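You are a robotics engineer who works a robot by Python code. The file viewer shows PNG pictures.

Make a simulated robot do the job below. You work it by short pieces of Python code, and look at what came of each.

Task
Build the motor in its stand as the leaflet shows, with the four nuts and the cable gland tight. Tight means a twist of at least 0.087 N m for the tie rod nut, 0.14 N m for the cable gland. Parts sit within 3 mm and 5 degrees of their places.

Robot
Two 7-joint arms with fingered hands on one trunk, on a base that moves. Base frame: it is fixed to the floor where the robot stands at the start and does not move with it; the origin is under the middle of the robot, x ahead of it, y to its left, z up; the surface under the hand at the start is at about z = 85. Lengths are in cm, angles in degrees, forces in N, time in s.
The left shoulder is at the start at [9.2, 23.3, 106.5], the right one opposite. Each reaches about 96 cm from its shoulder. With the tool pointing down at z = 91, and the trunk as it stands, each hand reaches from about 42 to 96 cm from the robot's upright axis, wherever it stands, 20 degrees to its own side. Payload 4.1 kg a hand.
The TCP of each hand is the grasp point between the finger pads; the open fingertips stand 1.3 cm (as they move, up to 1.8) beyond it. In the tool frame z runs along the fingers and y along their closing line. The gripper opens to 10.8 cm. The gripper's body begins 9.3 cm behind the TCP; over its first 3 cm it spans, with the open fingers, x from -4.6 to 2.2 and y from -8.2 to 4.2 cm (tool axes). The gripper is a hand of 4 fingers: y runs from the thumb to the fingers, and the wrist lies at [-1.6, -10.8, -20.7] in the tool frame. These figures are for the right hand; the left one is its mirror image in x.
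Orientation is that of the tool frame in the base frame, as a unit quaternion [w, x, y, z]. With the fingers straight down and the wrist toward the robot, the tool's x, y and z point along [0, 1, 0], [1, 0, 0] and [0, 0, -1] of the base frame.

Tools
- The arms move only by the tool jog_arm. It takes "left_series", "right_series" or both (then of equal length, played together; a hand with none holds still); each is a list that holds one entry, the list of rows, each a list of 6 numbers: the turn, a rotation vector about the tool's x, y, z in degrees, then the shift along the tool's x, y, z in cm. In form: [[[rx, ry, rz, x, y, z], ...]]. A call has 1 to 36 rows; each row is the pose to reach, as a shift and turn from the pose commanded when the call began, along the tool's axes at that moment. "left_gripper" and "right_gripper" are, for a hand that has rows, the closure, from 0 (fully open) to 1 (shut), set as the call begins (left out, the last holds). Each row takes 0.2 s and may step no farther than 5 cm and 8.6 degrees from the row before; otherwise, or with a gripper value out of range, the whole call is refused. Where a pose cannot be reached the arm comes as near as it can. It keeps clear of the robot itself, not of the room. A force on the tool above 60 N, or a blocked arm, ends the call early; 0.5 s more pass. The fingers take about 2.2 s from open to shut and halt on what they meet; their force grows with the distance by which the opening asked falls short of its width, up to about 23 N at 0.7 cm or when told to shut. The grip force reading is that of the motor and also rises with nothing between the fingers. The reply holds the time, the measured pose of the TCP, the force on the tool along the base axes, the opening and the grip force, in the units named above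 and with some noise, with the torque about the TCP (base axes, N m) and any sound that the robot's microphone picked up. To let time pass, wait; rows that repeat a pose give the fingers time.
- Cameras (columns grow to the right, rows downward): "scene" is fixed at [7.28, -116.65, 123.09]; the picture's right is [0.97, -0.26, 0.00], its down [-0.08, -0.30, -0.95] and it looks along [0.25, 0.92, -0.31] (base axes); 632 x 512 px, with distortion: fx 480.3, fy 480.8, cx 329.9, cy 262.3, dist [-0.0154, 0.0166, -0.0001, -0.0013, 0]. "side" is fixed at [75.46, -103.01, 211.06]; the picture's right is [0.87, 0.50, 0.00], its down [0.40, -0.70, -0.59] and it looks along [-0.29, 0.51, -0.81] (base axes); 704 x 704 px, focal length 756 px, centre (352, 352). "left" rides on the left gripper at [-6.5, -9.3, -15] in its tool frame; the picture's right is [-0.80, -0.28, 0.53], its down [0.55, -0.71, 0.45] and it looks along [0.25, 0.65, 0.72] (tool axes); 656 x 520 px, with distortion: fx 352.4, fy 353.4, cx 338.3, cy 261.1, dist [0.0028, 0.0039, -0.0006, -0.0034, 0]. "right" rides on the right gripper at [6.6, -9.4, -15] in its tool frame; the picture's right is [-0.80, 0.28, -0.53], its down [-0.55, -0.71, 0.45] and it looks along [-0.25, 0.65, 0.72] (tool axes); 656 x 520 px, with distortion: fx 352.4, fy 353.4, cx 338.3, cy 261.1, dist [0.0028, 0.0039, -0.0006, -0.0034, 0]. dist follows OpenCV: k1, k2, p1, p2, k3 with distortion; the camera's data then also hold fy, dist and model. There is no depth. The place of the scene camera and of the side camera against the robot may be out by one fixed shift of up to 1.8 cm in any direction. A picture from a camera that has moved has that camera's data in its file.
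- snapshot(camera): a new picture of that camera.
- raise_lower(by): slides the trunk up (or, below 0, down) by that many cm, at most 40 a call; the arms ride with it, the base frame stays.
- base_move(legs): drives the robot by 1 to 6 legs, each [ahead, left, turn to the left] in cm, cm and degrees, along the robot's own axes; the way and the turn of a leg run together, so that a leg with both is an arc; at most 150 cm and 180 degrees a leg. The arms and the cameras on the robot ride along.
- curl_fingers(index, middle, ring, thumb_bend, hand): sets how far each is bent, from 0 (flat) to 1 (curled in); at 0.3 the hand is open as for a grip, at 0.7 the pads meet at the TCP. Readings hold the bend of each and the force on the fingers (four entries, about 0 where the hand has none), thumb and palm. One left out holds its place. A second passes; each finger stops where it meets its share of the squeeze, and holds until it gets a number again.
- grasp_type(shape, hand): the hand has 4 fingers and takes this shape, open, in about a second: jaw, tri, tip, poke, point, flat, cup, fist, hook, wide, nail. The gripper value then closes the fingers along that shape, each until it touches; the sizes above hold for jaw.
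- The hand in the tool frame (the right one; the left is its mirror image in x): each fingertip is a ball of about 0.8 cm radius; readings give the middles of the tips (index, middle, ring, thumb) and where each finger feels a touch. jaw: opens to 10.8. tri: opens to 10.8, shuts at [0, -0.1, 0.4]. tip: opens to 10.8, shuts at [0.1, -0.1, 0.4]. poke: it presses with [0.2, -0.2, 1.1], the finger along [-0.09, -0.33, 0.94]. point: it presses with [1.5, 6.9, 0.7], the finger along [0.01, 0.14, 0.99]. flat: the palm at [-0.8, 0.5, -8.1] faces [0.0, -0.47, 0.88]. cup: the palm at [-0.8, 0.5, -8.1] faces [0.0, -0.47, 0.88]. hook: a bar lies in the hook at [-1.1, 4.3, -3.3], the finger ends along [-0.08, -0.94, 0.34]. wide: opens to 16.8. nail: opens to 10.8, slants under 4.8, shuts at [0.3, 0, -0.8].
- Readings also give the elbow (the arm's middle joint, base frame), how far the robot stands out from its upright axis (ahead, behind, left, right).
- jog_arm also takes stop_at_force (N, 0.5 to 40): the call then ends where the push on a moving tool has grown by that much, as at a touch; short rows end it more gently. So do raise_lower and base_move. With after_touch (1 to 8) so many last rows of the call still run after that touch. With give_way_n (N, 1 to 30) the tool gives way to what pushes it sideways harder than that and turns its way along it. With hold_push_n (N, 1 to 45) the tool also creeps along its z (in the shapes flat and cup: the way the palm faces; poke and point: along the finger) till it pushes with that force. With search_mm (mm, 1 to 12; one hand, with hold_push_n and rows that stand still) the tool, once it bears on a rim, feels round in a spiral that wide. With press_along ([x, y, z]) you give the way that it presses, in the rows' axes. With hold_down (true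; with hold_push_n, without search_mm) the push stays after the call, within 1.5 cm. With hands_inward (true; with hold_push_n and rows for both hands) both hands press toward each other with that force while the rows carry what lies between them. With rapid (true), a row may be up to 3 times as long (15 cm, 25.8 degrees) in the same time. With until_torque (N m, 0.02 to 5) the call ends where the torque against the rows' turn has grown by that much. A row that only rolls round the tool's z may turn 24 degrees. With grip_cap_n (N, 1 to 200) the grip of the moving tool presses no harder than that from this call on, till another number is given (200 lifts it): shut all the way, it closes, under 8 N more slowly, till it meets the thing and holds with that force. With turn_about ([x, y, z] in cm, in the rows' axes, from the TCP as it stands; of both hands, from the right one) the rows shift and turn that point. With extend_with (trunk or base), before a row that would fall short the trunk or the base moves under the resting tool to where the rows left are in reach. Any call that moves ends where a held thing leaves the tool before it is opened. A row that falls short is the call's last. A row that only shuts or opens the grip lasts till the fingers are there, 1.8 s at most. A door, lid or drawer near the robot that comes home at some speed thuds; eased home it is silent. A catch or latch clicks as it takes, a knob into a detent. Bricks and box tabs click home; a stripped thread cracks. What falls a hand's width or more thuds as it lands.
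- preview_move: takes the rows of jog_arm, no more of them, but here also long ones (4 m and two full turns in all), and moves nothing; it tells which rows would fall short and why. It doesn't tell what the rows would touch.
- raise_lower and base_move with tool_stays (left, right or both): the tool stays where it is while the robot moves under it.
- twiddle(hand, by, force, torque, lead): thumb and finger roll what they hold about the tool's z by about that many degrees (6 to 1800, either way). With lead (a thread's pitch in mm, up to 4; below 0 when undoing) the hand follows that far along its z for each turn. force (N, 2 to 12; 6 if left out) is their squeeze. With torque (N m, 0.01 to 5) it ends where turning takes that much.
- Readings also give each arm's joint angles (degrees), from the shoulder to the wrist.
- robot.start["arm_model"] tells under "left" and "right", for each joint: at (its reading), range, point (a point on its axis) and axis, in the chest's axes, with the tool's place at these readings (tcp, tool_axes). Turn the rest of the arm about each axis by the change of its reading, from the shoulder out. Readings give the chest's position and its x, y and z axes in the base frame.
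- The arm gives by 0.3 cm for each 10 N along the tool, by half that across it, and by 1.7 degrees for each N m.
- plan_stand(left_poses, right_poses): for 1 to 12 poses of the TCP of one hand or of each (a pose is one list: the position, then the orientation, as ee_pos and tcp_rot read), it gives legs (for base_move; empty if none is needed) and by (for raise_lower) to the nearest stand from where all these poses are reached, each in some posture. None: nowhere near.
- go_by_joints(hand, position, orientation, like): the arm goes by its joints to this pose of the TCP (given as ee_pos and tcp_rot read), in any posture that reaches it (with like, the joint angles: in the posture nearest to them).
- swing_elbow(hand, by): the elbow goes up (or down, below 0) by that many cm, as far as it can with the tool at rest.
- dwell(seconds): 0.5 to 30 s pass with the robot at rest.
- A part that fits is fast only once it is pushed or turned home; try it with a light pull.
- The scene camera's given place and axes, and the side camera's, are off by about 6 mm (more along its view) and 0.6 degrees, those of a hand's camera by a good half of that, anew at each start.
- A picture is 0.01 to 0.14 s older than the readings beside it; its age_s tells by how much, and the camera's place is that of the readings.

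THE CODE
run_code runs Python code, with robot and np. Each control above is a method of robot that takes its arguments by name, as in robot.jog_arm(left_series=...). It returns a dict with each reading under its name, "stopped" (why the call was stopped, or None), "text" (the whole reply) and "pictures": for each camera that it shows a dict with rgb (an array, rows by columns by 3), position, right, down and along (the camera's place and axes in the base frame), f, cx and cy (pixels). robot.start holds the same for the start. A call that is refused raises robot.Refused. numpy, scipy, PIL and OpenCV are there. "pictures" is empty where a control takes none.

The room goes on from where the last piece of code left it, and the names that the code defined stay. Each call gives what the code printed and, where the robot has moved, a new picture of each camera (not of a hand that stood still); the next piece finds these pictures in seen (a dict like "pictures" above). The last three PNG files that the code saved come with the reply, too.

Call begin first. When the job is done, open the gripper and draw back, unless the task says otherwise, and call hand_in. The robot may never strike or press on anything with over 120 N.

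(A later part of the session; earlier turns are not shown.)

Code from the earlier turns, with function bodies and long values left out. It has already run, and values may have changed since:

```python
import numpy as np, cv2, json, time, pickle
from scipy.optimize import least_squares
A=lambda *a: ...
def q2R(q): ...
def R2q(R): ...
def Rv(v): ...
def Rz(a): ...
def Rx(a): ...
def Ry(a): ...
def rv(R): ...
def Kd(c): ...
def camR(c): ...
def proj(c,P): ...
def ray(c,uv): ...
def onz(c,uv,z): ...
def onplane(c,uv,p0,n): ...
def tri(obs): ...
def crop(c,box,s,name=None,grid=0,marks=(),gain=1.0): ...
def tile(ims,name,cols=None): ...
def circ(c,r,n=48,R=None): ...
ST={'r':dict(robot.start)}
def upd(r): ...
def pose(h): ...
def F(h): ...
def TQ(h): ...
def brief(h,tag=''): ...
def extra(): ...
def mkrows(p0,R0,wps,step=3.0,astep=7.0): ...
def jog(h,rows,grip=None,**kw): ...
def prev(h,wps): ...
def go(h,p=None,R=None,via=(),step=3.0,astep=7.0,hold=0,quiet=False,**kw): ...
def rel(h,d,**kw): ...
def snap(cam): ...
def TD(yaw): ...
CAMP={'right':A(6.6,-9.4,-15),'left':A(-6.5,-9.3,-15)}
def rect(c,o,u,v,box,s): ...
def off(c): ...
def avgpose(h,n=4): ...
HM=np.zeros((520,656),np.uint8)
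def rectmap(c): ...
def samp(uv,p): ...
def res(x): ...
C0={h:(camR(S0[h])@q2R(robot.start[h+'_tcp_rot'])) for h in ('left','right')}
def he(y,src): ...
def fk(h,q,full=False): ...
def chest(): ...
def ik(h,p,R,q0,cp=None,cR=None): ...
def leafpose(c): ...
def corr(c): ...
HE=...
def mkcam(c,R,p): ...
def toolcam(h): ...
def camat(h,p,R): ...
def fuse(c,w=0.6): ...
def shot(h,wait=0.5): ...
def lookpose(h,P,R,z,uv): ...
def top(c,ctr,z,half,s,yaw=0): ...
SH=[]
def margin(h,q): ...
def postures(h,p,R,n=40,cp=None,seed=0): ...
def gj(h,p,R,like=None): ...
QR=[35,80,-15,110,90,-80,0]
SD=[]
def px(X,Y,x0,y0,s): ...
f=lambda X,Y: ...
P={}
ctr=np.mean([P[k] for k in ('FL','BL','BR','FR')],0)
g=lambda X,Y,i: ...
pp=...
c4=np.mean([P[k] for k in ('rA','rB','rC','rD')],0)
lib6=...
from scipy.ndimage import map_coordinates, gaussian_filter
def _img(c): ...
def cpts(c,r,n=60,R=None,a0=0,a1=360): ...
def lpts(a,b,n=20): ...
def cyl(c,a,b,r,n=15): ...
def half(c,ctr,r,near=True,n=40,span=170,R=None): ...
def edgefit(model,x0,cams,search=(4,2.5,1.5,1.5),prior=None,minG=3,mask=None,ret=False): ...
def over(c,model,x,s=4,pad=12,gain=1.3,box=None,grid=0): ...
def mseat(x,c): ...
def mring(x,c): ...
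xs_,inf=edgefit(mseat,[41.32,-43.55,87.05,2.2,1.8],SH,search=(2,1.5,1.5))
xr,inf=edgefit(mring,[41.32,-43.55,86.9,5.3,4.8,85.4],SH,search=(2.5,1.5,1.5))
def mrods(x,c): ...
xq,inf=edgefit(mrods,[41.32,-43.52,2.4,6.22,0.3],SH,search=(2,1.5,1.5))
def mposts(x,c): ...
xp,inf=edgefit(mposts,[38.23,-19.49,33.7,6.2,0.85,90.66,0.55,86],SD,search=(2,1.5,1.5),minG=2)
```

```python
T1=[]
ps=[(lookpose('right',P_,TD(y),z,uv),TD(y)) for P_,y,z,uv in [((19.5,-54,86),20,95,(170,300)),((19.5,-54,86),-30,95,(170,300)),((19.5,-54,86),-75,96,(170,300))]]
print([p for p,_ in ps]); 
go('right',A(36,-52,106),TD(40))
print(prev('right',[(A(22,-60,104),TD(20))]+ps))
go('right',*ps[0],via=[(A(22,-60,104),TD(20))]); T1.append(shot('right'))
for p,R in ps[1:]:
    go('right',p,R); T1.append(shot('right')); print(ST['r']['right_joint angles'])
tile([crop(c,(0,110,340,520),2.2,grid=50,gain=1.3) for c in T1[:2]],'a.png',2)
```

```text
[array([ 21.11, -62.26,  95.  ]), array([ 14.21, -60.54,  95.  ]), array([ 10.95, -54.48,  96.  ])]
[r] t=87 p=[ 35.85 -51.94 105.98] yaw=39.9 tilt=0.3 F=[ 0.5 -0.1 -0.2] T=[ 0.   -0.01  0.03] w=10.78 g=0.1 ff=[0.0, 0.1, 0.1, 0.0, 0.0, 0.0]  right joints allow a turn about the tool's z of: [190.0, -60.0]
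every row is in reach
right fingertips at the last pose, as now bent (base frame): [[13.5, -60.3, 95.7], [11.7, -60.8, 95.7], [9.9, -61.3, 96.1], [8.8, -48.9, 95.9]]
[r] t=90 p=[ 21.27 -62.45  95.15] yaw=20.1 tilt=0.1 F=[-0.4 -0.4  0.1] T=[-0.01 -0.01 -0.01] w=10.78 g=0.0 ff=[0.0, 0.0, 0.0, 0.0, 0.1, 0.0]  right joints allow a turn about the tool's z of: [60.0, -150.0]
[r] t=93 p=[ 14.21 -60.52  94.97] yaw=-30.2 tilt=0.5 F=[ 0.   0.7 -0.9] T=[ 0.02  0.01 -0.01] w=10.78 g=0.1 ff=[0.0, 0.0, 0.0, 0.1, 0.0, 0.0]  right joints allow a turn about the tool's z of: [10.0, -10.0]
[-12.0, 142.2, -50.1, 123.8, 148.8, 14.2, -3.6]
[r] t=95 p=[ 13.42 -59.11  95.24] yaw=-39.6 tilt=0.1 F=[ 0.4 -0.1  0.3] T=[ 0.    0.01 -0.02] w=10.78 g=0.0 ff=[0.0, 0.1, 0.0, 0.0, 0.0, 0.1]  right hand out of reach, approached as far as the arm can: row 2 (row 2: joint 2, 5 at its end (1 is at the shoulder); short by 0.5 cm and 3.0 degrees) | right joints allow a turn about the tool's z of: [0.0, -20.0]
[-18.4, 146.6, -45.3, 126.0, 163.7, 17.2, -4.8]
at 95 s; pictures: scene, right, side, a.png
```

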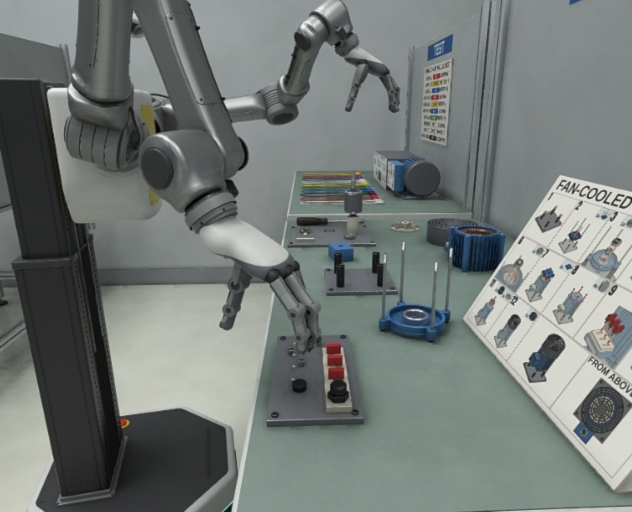

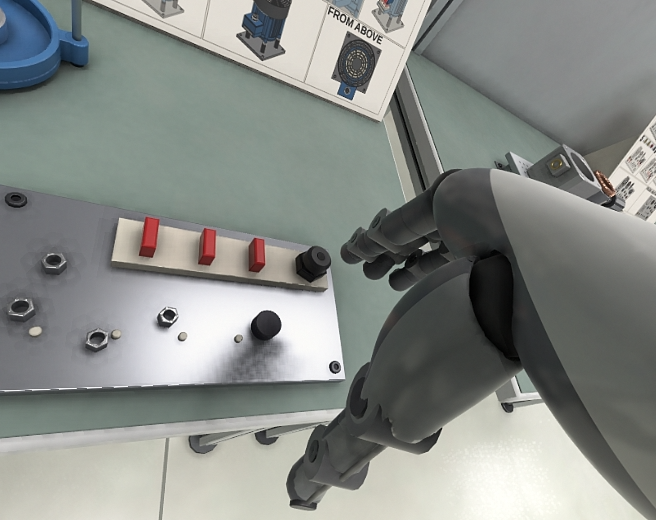

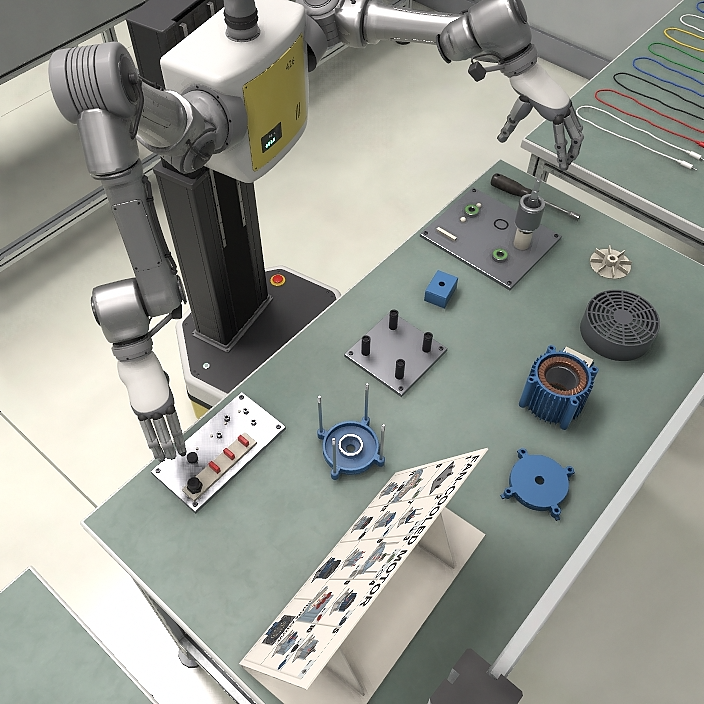

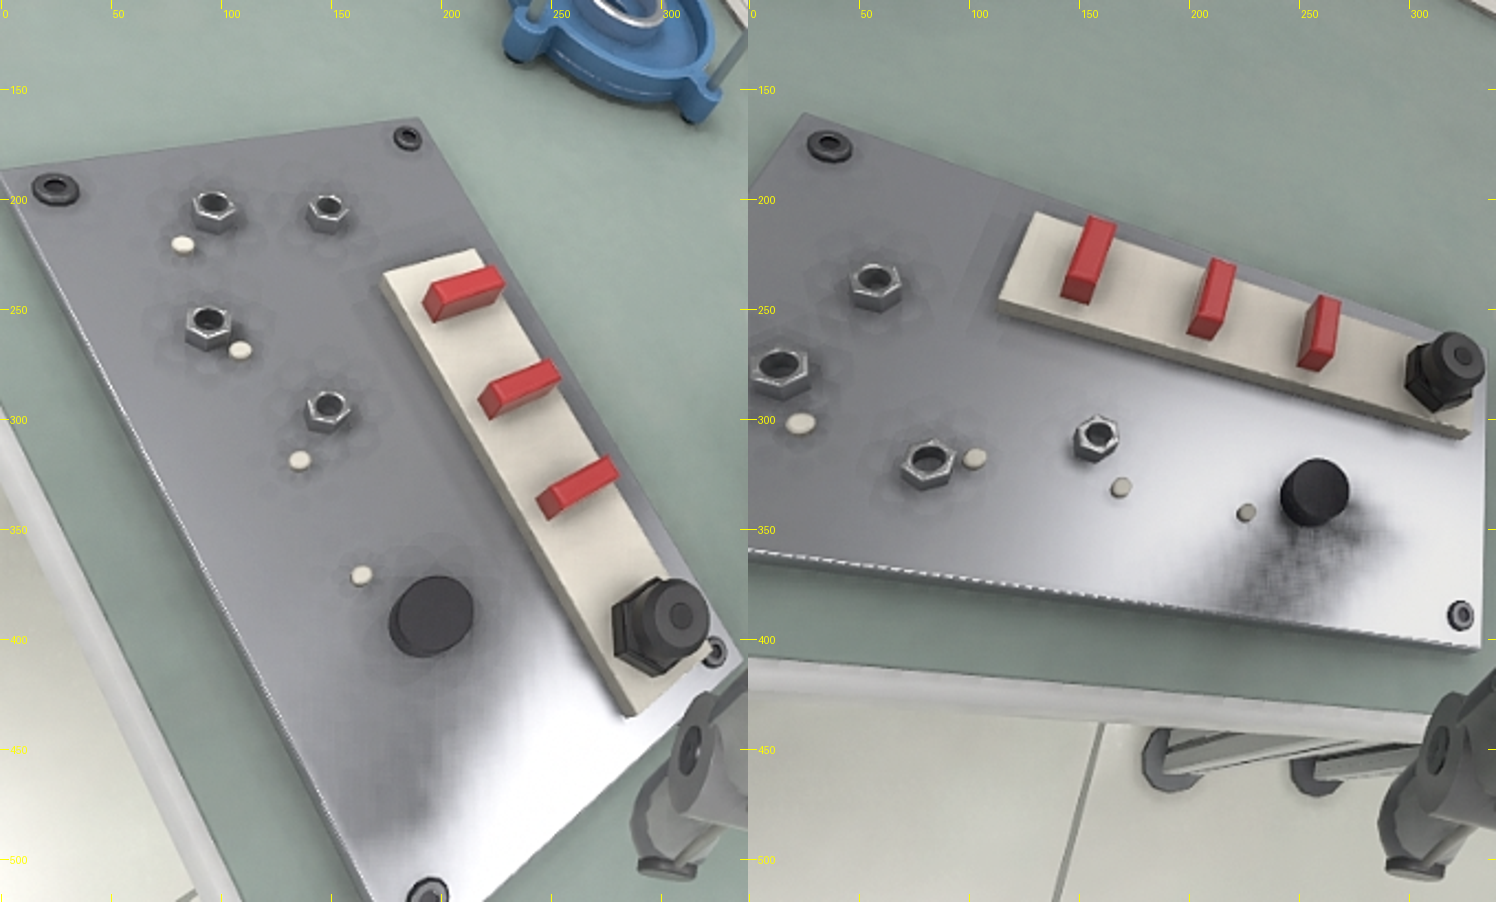

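```python
g=lambda X,Y,i:px(X-748*i,Y,0,110,2.2)
pp=dict(n1=[(213,202),(782,363)],n2=[(329,205),(875,277)],n3=[(209,319),(929,458)],n4=[(329,405),(1099,433)],cap=[(437,612),(1320,487)],gl=[(680,615),(1463,356)],
 sBL=[(408,136),(829,143)],sBR=[(715,652),(1461,615)],d2=[(241,350),(975,458)],d3=[(300,460),(1122,487)],d4=[(362,575),(1246,512)],
 l1a=[(430,285),(1067,277)],l1b=[(496,265),(1090,216)],l1c=[(504,284),(1116,222)],l1d=[(439,305),(1094,283)],
 l2a=[(487,383),(1197,314)],l2b=[(551,359),(1214,258)],l2c=[(560,379),(1236,264)],l2d=[(497,403),(1220,320)],
 l3a=[(549,484),(1310,347)],l3b=[(610,456),(1321,295)],l3c=[(618,476),(1340,300)],l3d=[(558,505),(1331,353)],
 rk1=[(383,273),(999,298)],rk2=[(474,249),(1036,211)])
for n,l in pp.items():
    P[n],e=tri([(T1[i],g(*l[i],i)) for i in range(2)]); print(n,P[n],e)
go('right',A(24,-55,112),TD(0),via=[(A(16,-59,106),TD(-25))])
gj('right',A(34,-46,118),TD(30),QR)
cs=snap('scene'); cd=snap('side')
print(proj(cs,[P[k] for k in ('rA','rB','rC','rD','FL','BL','BR','FR','sFR','sBR','sBL','cap')]))
print(proj(cd,[P[k] for k in ('rA','rB','rC','rD','FL','BL','BR','FR','sFR','sBL','cap')]))
```

```text
n1 [ 19.84 -46.79  87.4 ] [0.35 0.37]
n2 [ 22.55 -48.06  87.22] [0.52 0.57]
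n3 [ 17.75 -49.82  87.18] [0.75 0.71]
n4 [ 18.62 -53.49  87.16] [0.63 0.56]
cap [ 17.22 -59.81  87.15] [0.74 0.56]
gl [ 21.31 -64.43  89.34] [0.57 0.44]
sBL [ 26.95 -46.39  86.57] [0.45 0.55]
sBR [ 13.29 -59.8   99.74] [131.14  89.82]
d2 [ 18.02 -50.76  86.57] [0.97 0.92]
d3 [ 17.3  -54.25  86.57] [0.88 0.75]
d4 [ 16.65 -57.74  86.37] [0.8  0.61]
l1a [ 22.65 -52.24  88.48] [0.65 0.66]
l1b [ 24.86 -52.66  88.48] [1.01 1.08]
l1c [ 24.65 -53.34  88.59] [0.17 0.21]
l1d [ 22.48 -52.91  88.53] [0.33 0.36]
l2a [ 21.95 -55.68  88.56] [0.06 0.04]
l2b [ 24.11 -56.18  88.53] [0.72 0.7 ]
l2c [ 23.95 -56.85  88.54] [0.2  0.21]
l2d [ 21.79 -56.34  88.6 ] [0.49 0.48]
l3a [ 21.32 -59.15  88.57] [0.25 0.2 ]
l3b [ 23.49 -59.72  88.41] [0.93 0.83]
l3c [ 23.27 -60.34  88.5 ] [0.15 0.14]
l3d [ 21.07 -59.78  88.73] [0.36 0.32]
rk1 [ 22.43 -50.76  87.18] [0.56 0.58]
rk2 [ 25.57 -51.38  87.14] [0.32 0.34]
[r] t=96 p=[ 14.18 -59.3   97.72] yaw=-35.9 tilt=0.7 F=[0.3 0.7 0.8] T=[ 0.03 -0.03  0.  ] w=10.78 g=0.0 ff=[0.1, 0.1, 0.1, 0.1, 0.1, 0.0]  right hand out of reach, approached as far as the arm can: row 2 (row 2: joint 2, 5 at its end (1 is at the shoulder); short by 2.9 cm and 3.0 degrees) | right joints allow a turn about the tool's z of: [0.0, -210.0]
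[r] t=99 p=[ 34.03 -46.02 118.  ] yaw=30.0 tilt=0.3 F=[-0.5 -0.7 -0.1] T=[ 0.02  0.   -0.01] w=10.78 g=0.1 ff=[0.1, 0.1, 0.0, 0.0, 0.0, 0.0]  
  q [12.1, 101.4, 13.7, 101.0, 114.9, -75.8, -11.4] elbow [-6.89, -53.19, 126.24]
[[394.99 244.42]
 [442.18 250.82]
 [427.54 264.46]
 [376.79 256.55]
 [330.   254.69]
 [367.76 254.04]
 [373.35 265.54]
 [332.74 265.8 ]
 [323.26 290.1 ]
 [259.31 300.21]
 [334.44 335.26]
 [292.26 382.61]]
[[367.98 387.98]
 [384.35 429.08]
 [334.81 442.55]
 [320.26 400.31]
 [395.19 316.22]
 [429.18 338.79]
 [401.54 365.43]
 [367.26 341.54]
 [352.22 355.94]
 [278.72 427.57]
 [194.26 457.97]]
at 99 s; pictures: scene, right, side
```

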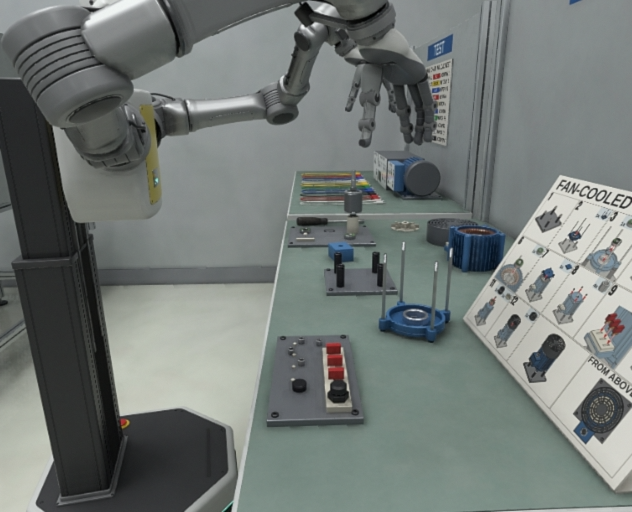

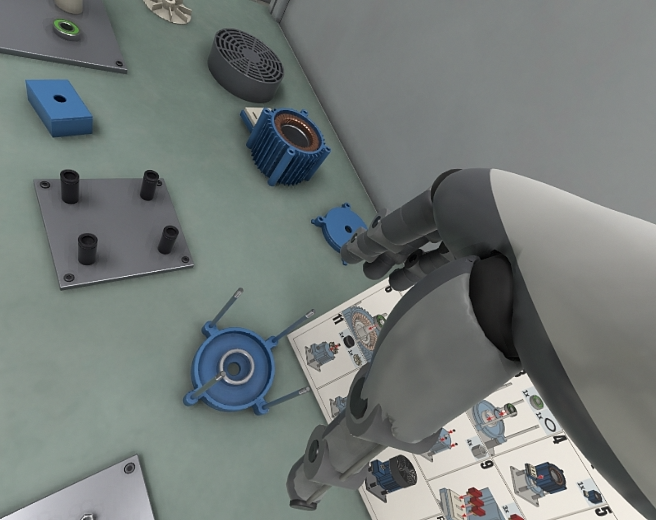

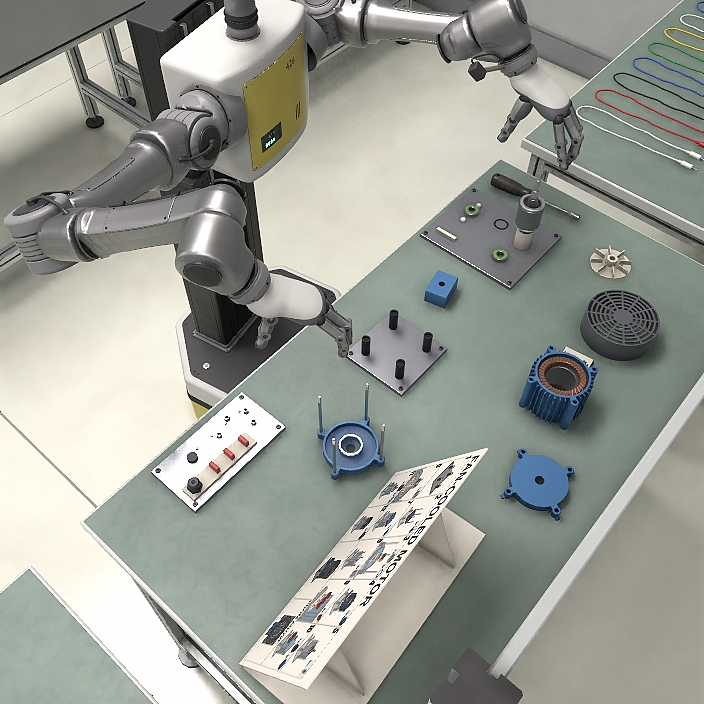

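```python
lib7=r'''
class Short(Exception): pass
_go=go
def go(h,p=None,R=None,ok=False,**kw):
    r=_go(h,p,R,**kw)
    if not ok and (r['stopped'] or 'out of reach' in r['text']):
        if kw.get('quiet'): brief(h)
        print('q',r[h+'_joint angles']); raise Short('move ended short')
    return r
def multi(cam,n=6):
    cs=[]
    for i in range(n): cs.append(snap(cam))
    c=dict(cs[0]); c['rgb']=np.mean([x['rgb'] for x in cs],0).round().astype(np.uint8); return c
FIX={}
def fixed(cam,n=1):
    c=multi(cam,n); return mkcam(c,*FIX[cam]) if cam in FIX else c
def camfit(c,model,x0=np.zeros(6),search=(3,2,1.5,1.5),prior=(1,1,1,1.5,1.5,1.5),piv=None):
    """fit the pose of a camera to a fixed world model; the model is moved, then the move is undone on the camera"""
    piv=c['position'] if piv is None else A(piv)
    def cc(x): R=Rv(x[:3]); return mkcam(c,camR(c)@R,R.T@(c['position']-piv-x[3:])+piv)
    def m(x,_):
        R=Rv(x[:3]); return [((a-piv)@R.T+piv+x[3:],b@R.T) for a,b in model(cc(x))]
    x,inf=edgefit(m,x0,[c],search=search,prior=prior)
    return cc(x),x,inf
'''
open('lib7.py','w').write(lib7); exec(lib7)
cs=multi('scene'); cd=multi('side')
print(np.abs(cs['rgb'].astype(int)-snap('scene')['rgb']).mean())
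def pnp(c,Ps,uvs,w=1):
    f=lambda y:np.r_[(proj(mkcam(c,camR(c)@Rv(y[:3]).T,c['position']+y[3:]),Ps)-A(uvs)).ravel()*w,y/A(.6,.6,.6,1.2,1.2,1.2)*0.5]
    o=least_squares(f,np.zeros(6),loss='soft_l1'); y=o.x; print(y,o.fun[:-6].std()/w); return mkcam(c,camR(c)@Rv(y[:3]).T,c['position']+y[3:])
rods=[P[k] for k in ('rA','rB','rC','rD')]
cs1=pnp(cs,rods+[P['BL'],P['BR'],P['cap'],P['sBL'],P['l1b']],[(402.5,241.3),(450.5,247.5),(435.5,260.8),(384.3,253),(375,252),(381,263.7),(299,382),(343,336.3),(339.8,343.5)])
cd1=pnp(cd,rods+[P['FL'],P['BL'],P['BR'],P['FR'],P['sBL'],P['cap']],[(366.5,384.5),(383.3,426.5),(333.3,439.5),(319.2,396.5),(393.5,312),(427.7,334.5),(400,361.5),(365.7,338),(278,426.3),(192,456.7)])
# stand plate
def mplate(x,c):
    C=[A(x[0],x[1],x[4])+Rz(x[2]+90*k)@A(x[3]*2**.5,0,0) for k in range(4)]
    return [lpts(C[k],C[(k+1)%4],25) for k in range(4)]
xpl,inf=edgefit(mplate,[38.24,-19.52,33.6,7.45,86.02],SD,search=(4,2,1.5)); print(xpl,inf)
def world(c): return mrods(xq,c)+mposts(xp,c)+mring(xr,c)+mseat(xs_,c)+mplate(xpl,c)
cs2,y,inf=camfit(cs1,lambda c:mrods(xq,c)+[a for i,a in enumerate(mposts(xp,c)) if i%5!=3]+mring(xr,c)+mplate(xpl,c),search=(2,1.5,1),prior=(.2,.2,.2,.3,.3,.3)); print(y,inf)
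cd2,y,inf=camfit(cd1,lambda c:[a for i,a in enumerate(mposts(xp,c)) if i%5!=3]+mring(xr,c)+mplate(xpl,c)+mseat(xs_,c),search=(2,1.5,1),prior=(.2,.2,.2,.3,.3,.3)); print(y,inf)
tile([over(cs2,lambda x,c:world(c),0,5),over(cd2,lambda x,c:world(c),0,4)],'a.png')
```

```text
0.6203324845068565
[ 0.39  0.98  0.69  0.54  0.93 -0.84] 0.6341698952953791
[-0.26  0.19 -0.46  0.06  0.41 -1.01] 0.438694885377756
[ 38.24 -19.51  33.61   7.48  85.95] used 289/300 med 0.18px in 0.85
[ 0.47  0.46 -0.09  0.26  0.22 -0.77] used 494/548 med 0.28px in 0.86
[-0.06 -0.02 -0.45 -0.9   0.26 -0.6 ] used 502/508 med 0.21px in 0.96
at 99 s; pictures: a.png
```

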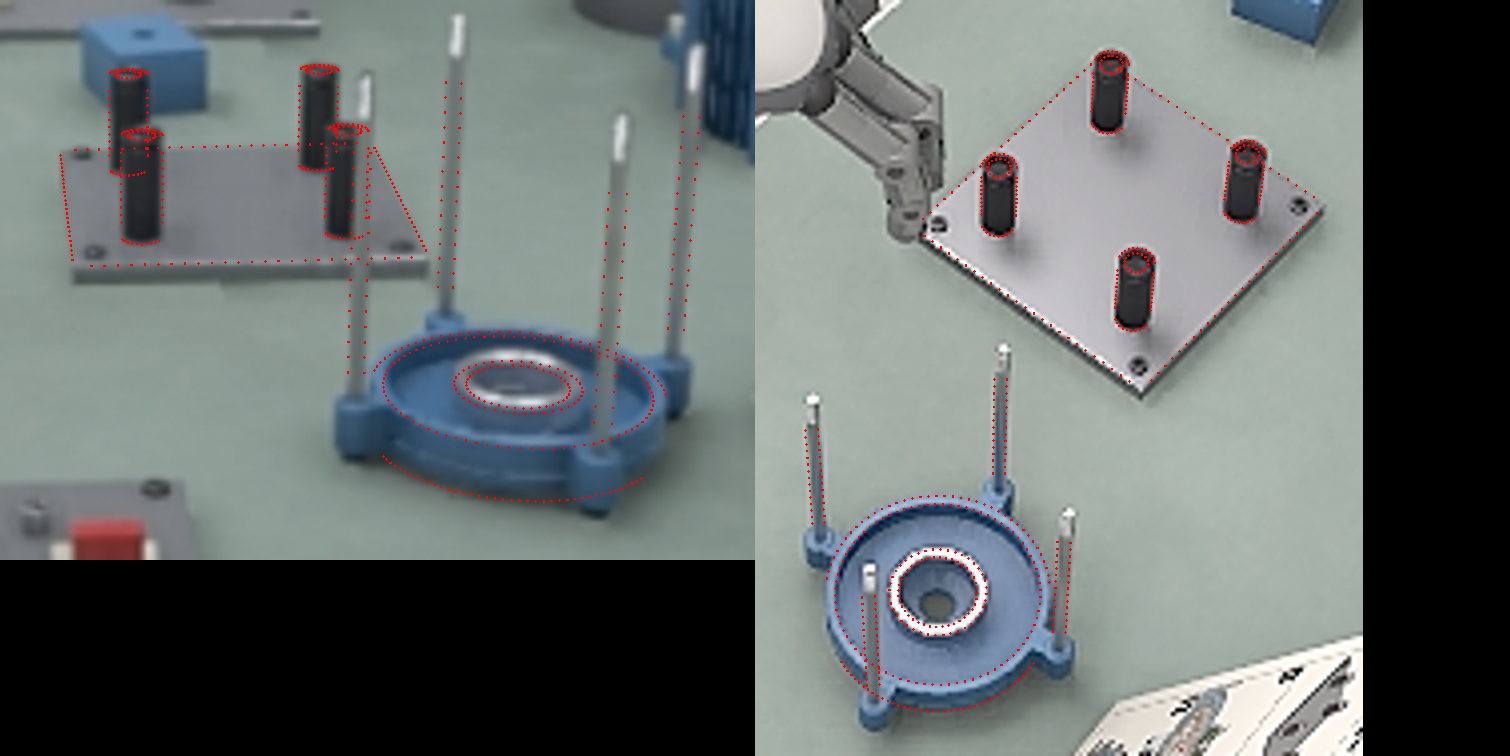

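```python
FIX['scene']=(camR(cs2),cs2['position']); FIX['side']=(camR(cd2),cd2['position'])
go('right',A(30,-58,116),TD(10))
for m,q,e in postures('left',A(40,15,118),TD(-30),30)[:8]: print(round(m),q.round(0),e.round(0))
print(ST['r']['left_joint angles'])
ps=[(lookpose('left',(38.2,-19.5,87),R,z,uv),R) for R,z,uv in [(TD(-30),104,(490,300)),(TD(-75),103,(490,300)),(TD(-110),104,(490,300)),(TD(-60)@Rx(-20),103,(470,330)),(TD(-60)@Ry(20),104,(480,250)),(TD(-60),100,(450,130)),(TD(0),104,(490,300))]]
print([p for p,_ in ps])
```

```text
[r] t=101 p=[ 30.13 -58.07 116.  ] yaw=10.0 tilt=0.4 F=[ 0.5 -0.2 -0.1] T=[ 0.03  0.03 -0.02] w=10.78 g=0.1 ff=[0.0, 0.0, 0.0, 0.0, 0.1, 0.0]  right joints allow a turn about the tool's z of: [180.0, -60.0]
27 [ 109.   63.  -81.  101.  -83.   63. -145.] [ 18.  52. 137.]
27 [ 112.   64.  -85.  101.  -82.   61. -145.] [ 18.  52. 138.]
20 [ 81.  52. -43. 124.  76. -92.  55.] [ 24.  51. 122.]
20 [ 79.  50. -40. 123.  75. -95.  55.] [ 25.  50. 121.]
19 [  79.   47.  -33.  101. -106.   96. -147.] [ 25.  49. 121.]
8 [  73.   40.  -29.  123.   70. -107.   51.] [ 26.  47. 116.]
8 [ 153.   50. -139.  123.  106.  -20.   54.] [  7.  40. 154.]
4 [  71.   36.  -25.  122.   67. -111.   49.] [ 27.  45. 113.]
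[90.5, 29.5, -44.6, 96.3, 57.9, -110.7, 70.7]
[array([ 37.61, -10.25, 104.  ]), array([ 44.41, -12.99, 103.  ]), array([ 47.21, -17.32, 104.  ]), array([ 37.08,  -8.19, 103.  ]), array([ 37.24, -10.  , 104.  ]), array([ 39.6 ,   7.44, 100.  ]), array([ 33.07, -11.78, 104.  ])]
at 101 s; pictures: scene, right, side
```

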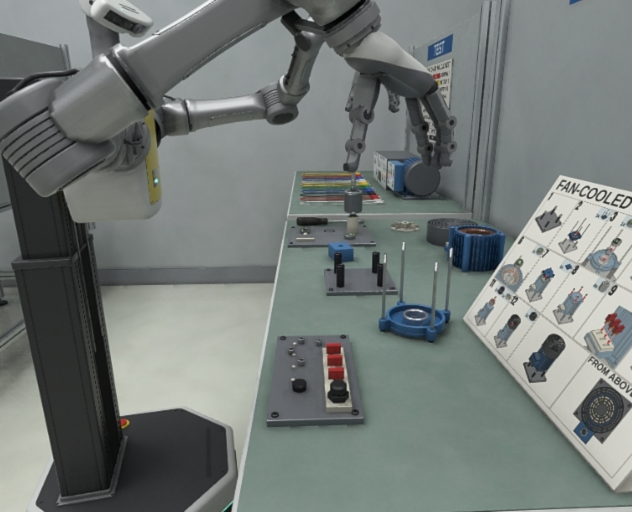

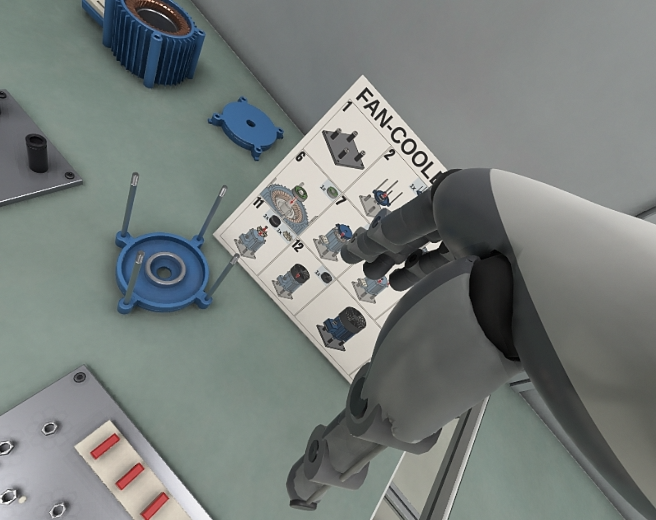

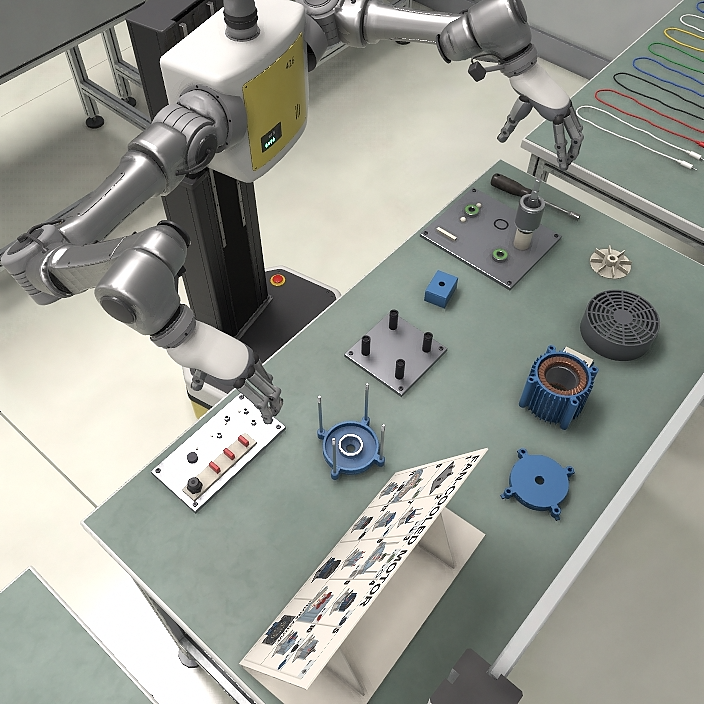

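```python
ps=[ps[6],ps[0],ps[3],ps[4],ps[1],ps[2],(A(40,5,104),TD(-60))]
print(prev('left',[(A(38,-6,112),TD(-10))]+ps))
go('left',A(38,-6,112),TD(-10))
LC=[]
for p,R in ps:
    go('left',p,R,quiet=True); LC.append(shot('left')); print(ST['r']['left_joint angles'])
tile([crop(c,(0,0,656,520),0.6) for c in LC],'a.png',4)
```

```text
every row is in reach
left fingertips at the last pose, as now bent (base frame): [[42.3, -0.6, 103.7], [43.9, 0.3, 103.7], [45.5, 1.1, 104.1], [37.6, 10.7, 103.9]]
[l] t=104 p=[ 38.22  -5.97 112.18] yaw=-10.0 tilt=0.2 F=[-0.4 -0.6 -0.7] T=[ 0.01 -0.01 -0.03] w=10.77 g=0.1 ff=[0.0, 0.0, 0.0, 0.0, 0.1, 0.0]  left joints allow a turn about the tool's z of: [170.0, -100.0]
[99.7, 13.7, -76.9, 110.6, 62.6, -99.5, 115.6]
[95.5, 24.2, -77.1, 110.8, 58.4, -76.2, 82.3]
[81.3, 36.5, -78.2, 120.9, 35.8, -46.8, 62.3]
[102.4, 25.7, -85.6, 114.1, 55.3, -66.0, 56.0]
[96.5, 22.5, -77.4, 87.1, 90.9, -49.6, 11.3]
[100.0, -1.6, -57.7, 33.9, 111.5, -78.5, -55.6]
[97.1, 51.5, -86.9, 120.8, 75.9, -44.0, 39.3]
at 119 s; pictures: scene, left, side, a.png
```

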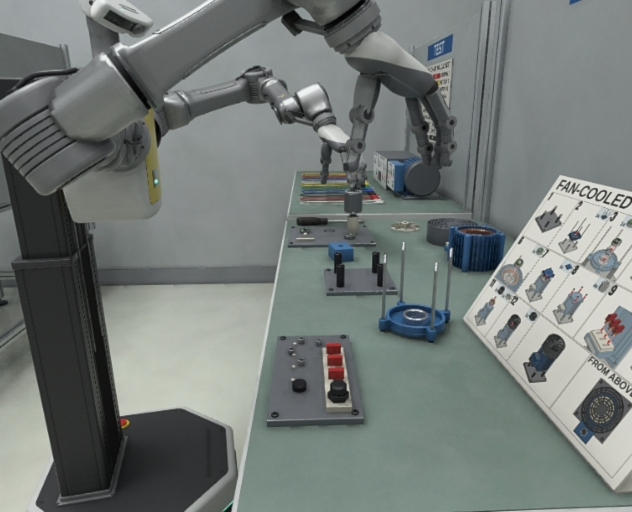

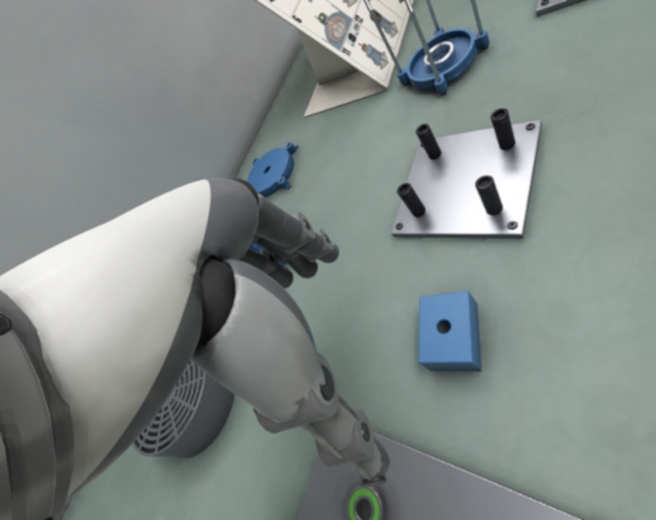

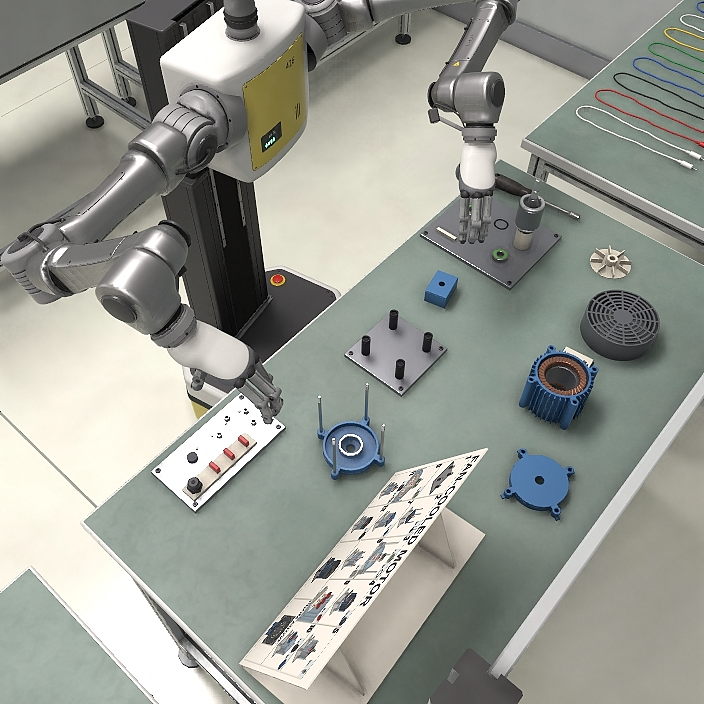

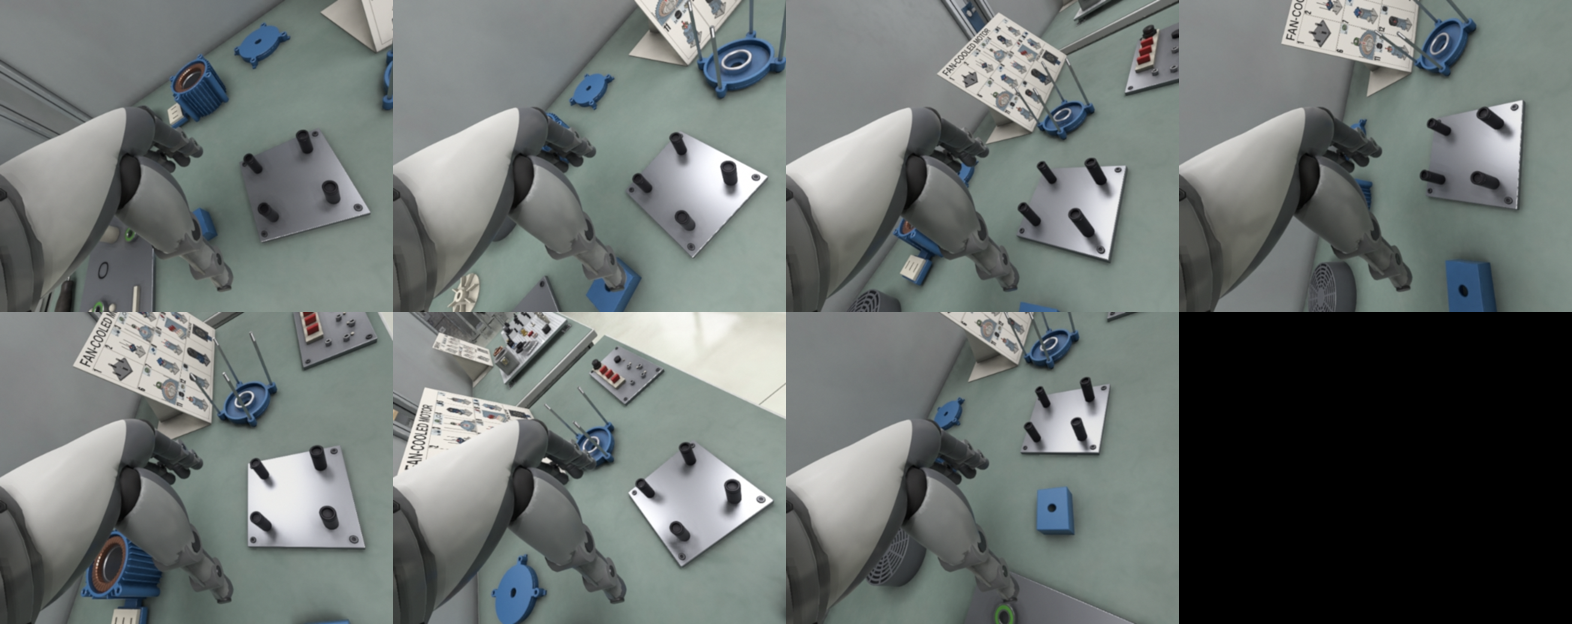

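```python
HML=np.zeros((520,656),np.uint8)
cv2.fillPoly(HML,[np.array([(348,250),(305,205),(240,170),(190,172),(0,265),(0,520),(75,520),(195,375),(260,440),(320,475),(380,495),(398,470),(370,410),(335,365),(305,300)])],255)
def stand_m(c): return [a for i,a in enumerate(mposts(xp,c)) if i%5!=3]+mplate(xpl,c)
def wl(c): return stand_m(c)+mrods(xq,c)+[cpts((41.33,-43.53,86.92),4.77,60),half(c,(41.33,-43.53,86.92),5.23,False)]
LB=[]
for c in LC:
    c['mask']=HML
    c2,y,inf=camfit(c,wl,search=(8,6,4,2.5,1.5,1.5),prior=(1,1,1,1,1,1)); print(y,inf); LB.append(c2)
def solveHE(h,cams,fits):
    oc_=least_squares(lambda y:np.concatenate([np.r_[(c['raw'][1]+c['raw'][0].T@y[3:6]-f['position']),0.5*rv(camR(f).T@Rv(y[:3])@c['raw'][0])] for c,f in zip(cams,fits)]),np.zeros(6))
    ot_=least_squares(lambda y:np.concatenate([np.r_[(c['tp0']+c['tR0']@y[3:6]-f['position']),0.5*rv(camR(f).T@Rv(y[:3])@C0[h]@c['tR0'].T)] for c,f in zip(cams,fits)]),np.r_[0,0,0,CAMP[h]])
    print(oc_.x,oc_.fun.reshape(-1,6).std(0)); print(ot_.x,ot_.fun.reshape(-1,6).std(0))
    return dict(Rc=Rv(ot_.x[:3])@C0[h],pc=ot_.x[3:],oc=oc_.x)
HE['left']=solveHE('left',LC,LB)
RB=[]
for c in SD+SH:
    c['mask']=HM
    c2,y,inf=camfit(c,wl,search=(3,2,1.5,1.5),prior=(.3,.3,.3,.3,.3,.3)); print(y,inf); RB.append(c2)
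solveHE('right',SD+SH,RB); print(HE['right']['pc'],HE['right']['oc'])
tile([over(LB[i],lambda x,c:wl(c),0,2,box=(330,0,656,440)) for i in (1,4)],'a.png')
```

```text
[-0.13 -0.45 -0.22  0.15  0.68 -0.86] used 278/488 med 0.40px in 0.74
[-0.61 -0.54 -0.2   0.37  0.62 -1.09] used 434/488 med 0.38px in 0.72
[-0.29 -0.16 -0.01  0.74 -0.2  -0.84] used 463/488 med 0.39px in 0.76
[-0.08 -0.41 -0.24  0.66  0.15 -0.91] used 428/488 med 0.38px in 0.76
[-0.2  -0.08 -0.    0.43 -0.11 -0.93] used 459/488 med 0.25px in 0.79
[-0.31  0.07 -0.02  0.21 -0.28 -0.97] used 396/488 med 0.25px in 0.81
[-0.42  0.04 -0.07  0.65  0.08 -1.26] used 423/488 med 0.32px in 0.72
[ 0.39 -0.18 -0.04 -0.12 -0.65 -0.99] [0.1  0.14 0.16 0.09 0.07 0.04]
[  0.36  -0.1   -0.08  -7.05  -9.47 -15.99] [0.11 0.14 0.1  0.1  0.08 0.05]
[ 0.05  0.17  0.03  0.09 -0.04  0.07] used 283/488 med 0.15px in 0.94
[-0.14  0.   -0.03 -0.02  0.08  0.09] used 264/488 med 0.21px in 0.88
[-0.05 -0.08  0.   -0.03  0.04 -0.03] used 264/488 med 0.20px in 0.85
[ 0.04 -0.23  0.06 -0.13 -0.03 -0.09] used 214/488 med 0.13px in 0.97
[ 0.15  0.12  0.14  0.1  -0.12  0.01] used 343/488 med 0.23px in 0.88
[ 0.07  0.08  0.19  0.05 -0.05 -0.01] used 359/488 med 0.24px in 0.91
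[-0.02  0.11  0.04  0.13  0.12 -0.05] used 476/488 med 0.19px in 0.89
[-0.29 -0.08 -0.13 -0.22 -0.25  0.52] [0.09 0.05 0.07 0.04 0.06 0.04]
[ -0.24  -0.13  -0.09   6.52  -8.95 -14.67] [0.11 0.09 0.08 0.05 0.07 0.05]
[  6.63  -8.89 -14.52] [-0.34  0.   -0.08 -0.04 -0.22  0.49]
at 119 s; pictures: a.png
```

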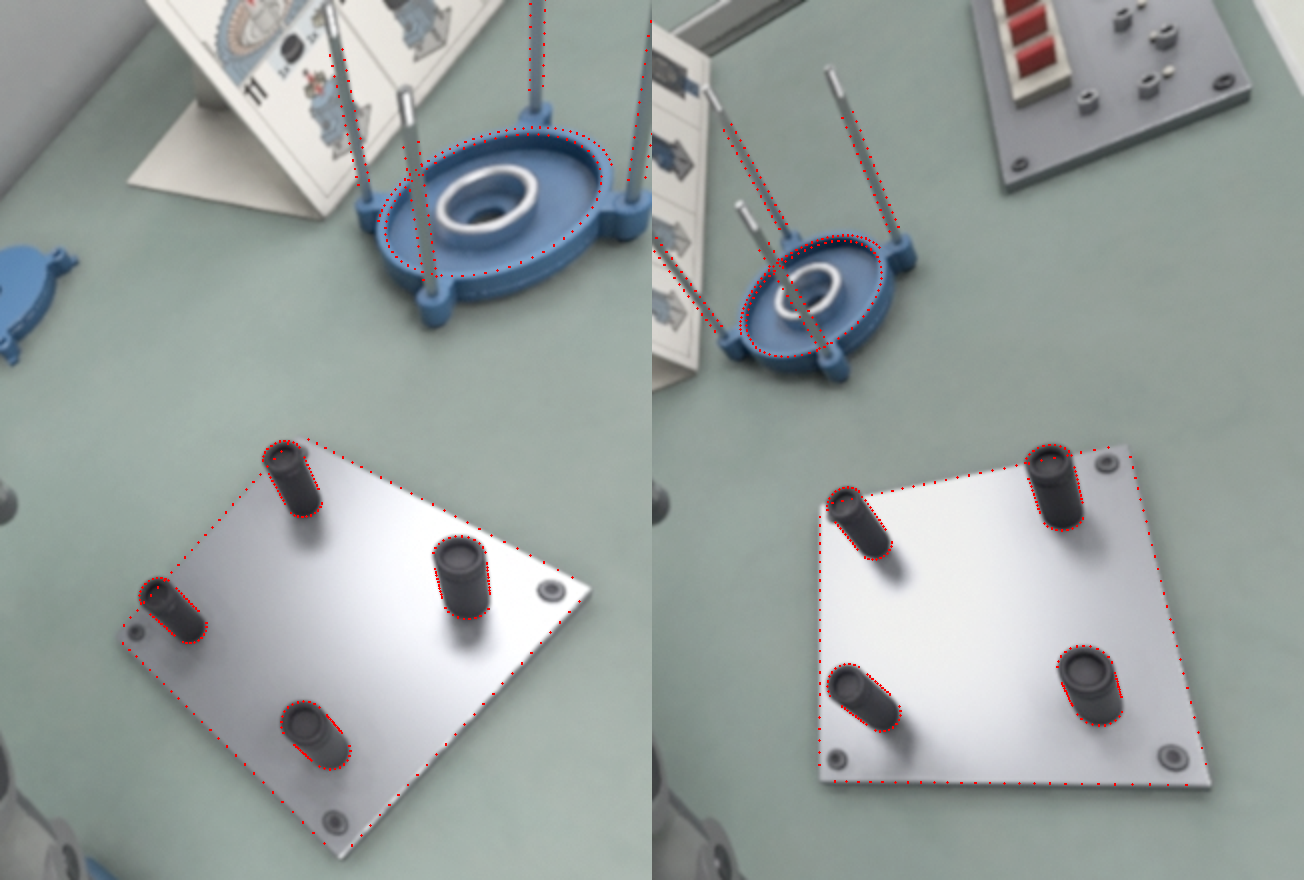

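```python
def sph(c,p,r=0.8,n=30):
    v=A(p)-c['position']; d=np.linalg.norm(v); v/=d; a=np.cross(v,[0,0,1.]); a/=np.linalg.norm(a); R=np.array([a,np.cross(v,a),v]).T
    return cpts(A(p)-v*r*r/d,r*np.sqrt(1-r*r/d/d),n,R)
def tipsim(c,s=4):
    t=toolcam(c['hand']); t['rgb']=c['rgb']; u=[proj(t,sph(t,p)[0]) for p in c['tips']]
    a=np.vstack(u[:3]); b=u[3]
    return [crop(t,(*(a.min(0)-20),*(a.max(0)+20)),s,marks=u,gain=1.5),crop(t,(*(b.min(0)-30),*(b.max(0)+30)),s,marks=u,gain=1.5)]
tile(tipsim(SD[1])+tipsim(LC[6]),'a.png',4)
```

```text
at 119 s; pictures: a.png
```

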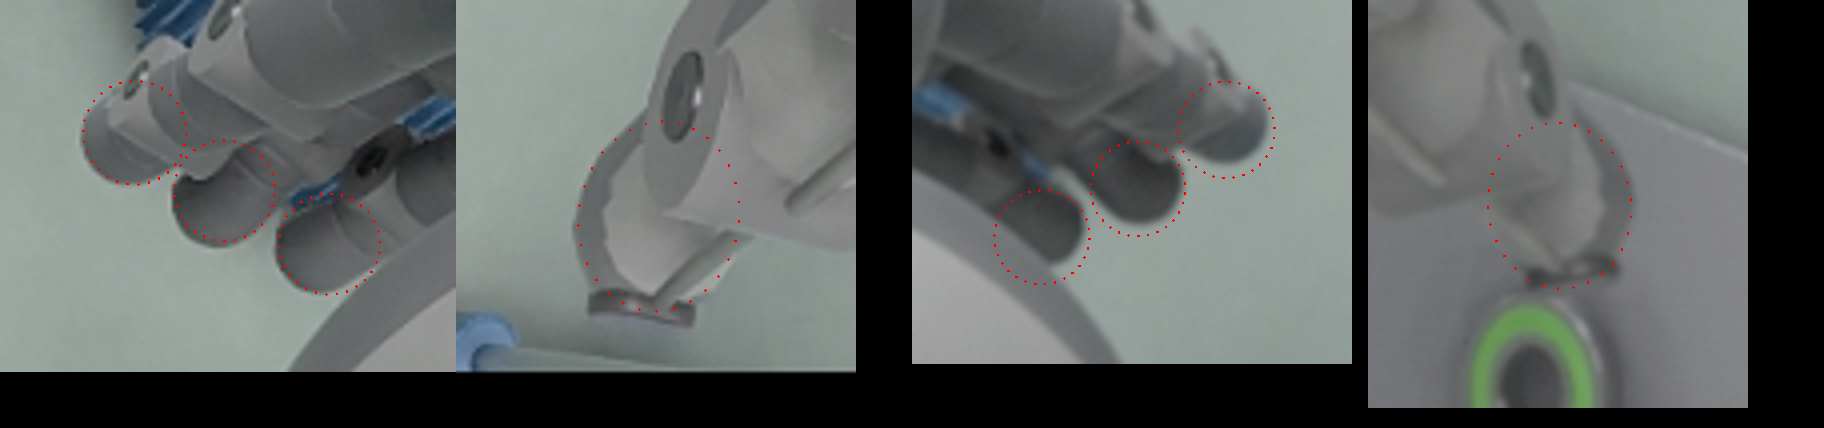

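```python
HP=A(38,-30,108)
Rl=TD(-85)@Rx(-18)
pl=A(43,-7,110)
cc=camat('left',pl,Rl); print(cc['position'],proj(cc,[HP,HP+A(0,0,14),HP+A(8,0,6),HP+A(-10,0,10),HP+A(-10,0,0)]))
Rl=TD(-85)@Rx(-30); pl=A(44,-6,113)
cc=camat('left',pl,Rl); print(cc['position'],proj(cc,[HP,HP+A(0,0,14),HP+A(8,0,6),HP+A(-10,0,10),HP+A(-10,0,0)]))
Rl=TD(-60)@Rx(-35); pl=A(47,-6,113)
cc=camat('left',pl,Rl); print(cc['position'],proj(cc,[HP,HP+A(0,0,14),HP+A(8,0,6),HP+A(-10,0,10),HP+A(-10,0,0)]))
print(prev('left',[(pl,Rl)]))
print(prev('right',[(HP,TD(0)),(HP,TD(-50)),(HP,TD(0)),(HP,TD(110))]))
```

```text
[ 34.76   6.28 122.28] [[380.54 162.79]
 [293.95  36.44]
 [285.93 163.08]
 [417.27  -2.37]
 [466.99 102.04]]
[ 35.57   9.53 122.11] [[425.51 211.31]
 [353.67 104.22]
 [338.86 209.34]
 [461.27  72.36]
 [508.11 158.27]]
[ 32.43   5.14 120.67] [[566.19 168.58]
 [486.19  20.78]
 [450.95 158.13]
 [673.26 -48.36]
 [729.    95.23]]
every row is in reach
left fingertips at the last pose, as now bent (base frame): [[48.9, -10.9, 116.1], [50.6, -10.0, 116.2], [52.0, -8.9, 116.5], [45.2, -1.3, 109.3]]
every row is in reach
right fingertips at the last pose, as now bent (base frame): [[35.0, -24.6, 107.8], [36.8, -23.8, 107.8], [38.5, -23.2, 108.2], [40.7, -35.5, 108.0]]
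at 119 s; pictures: scene, side
```

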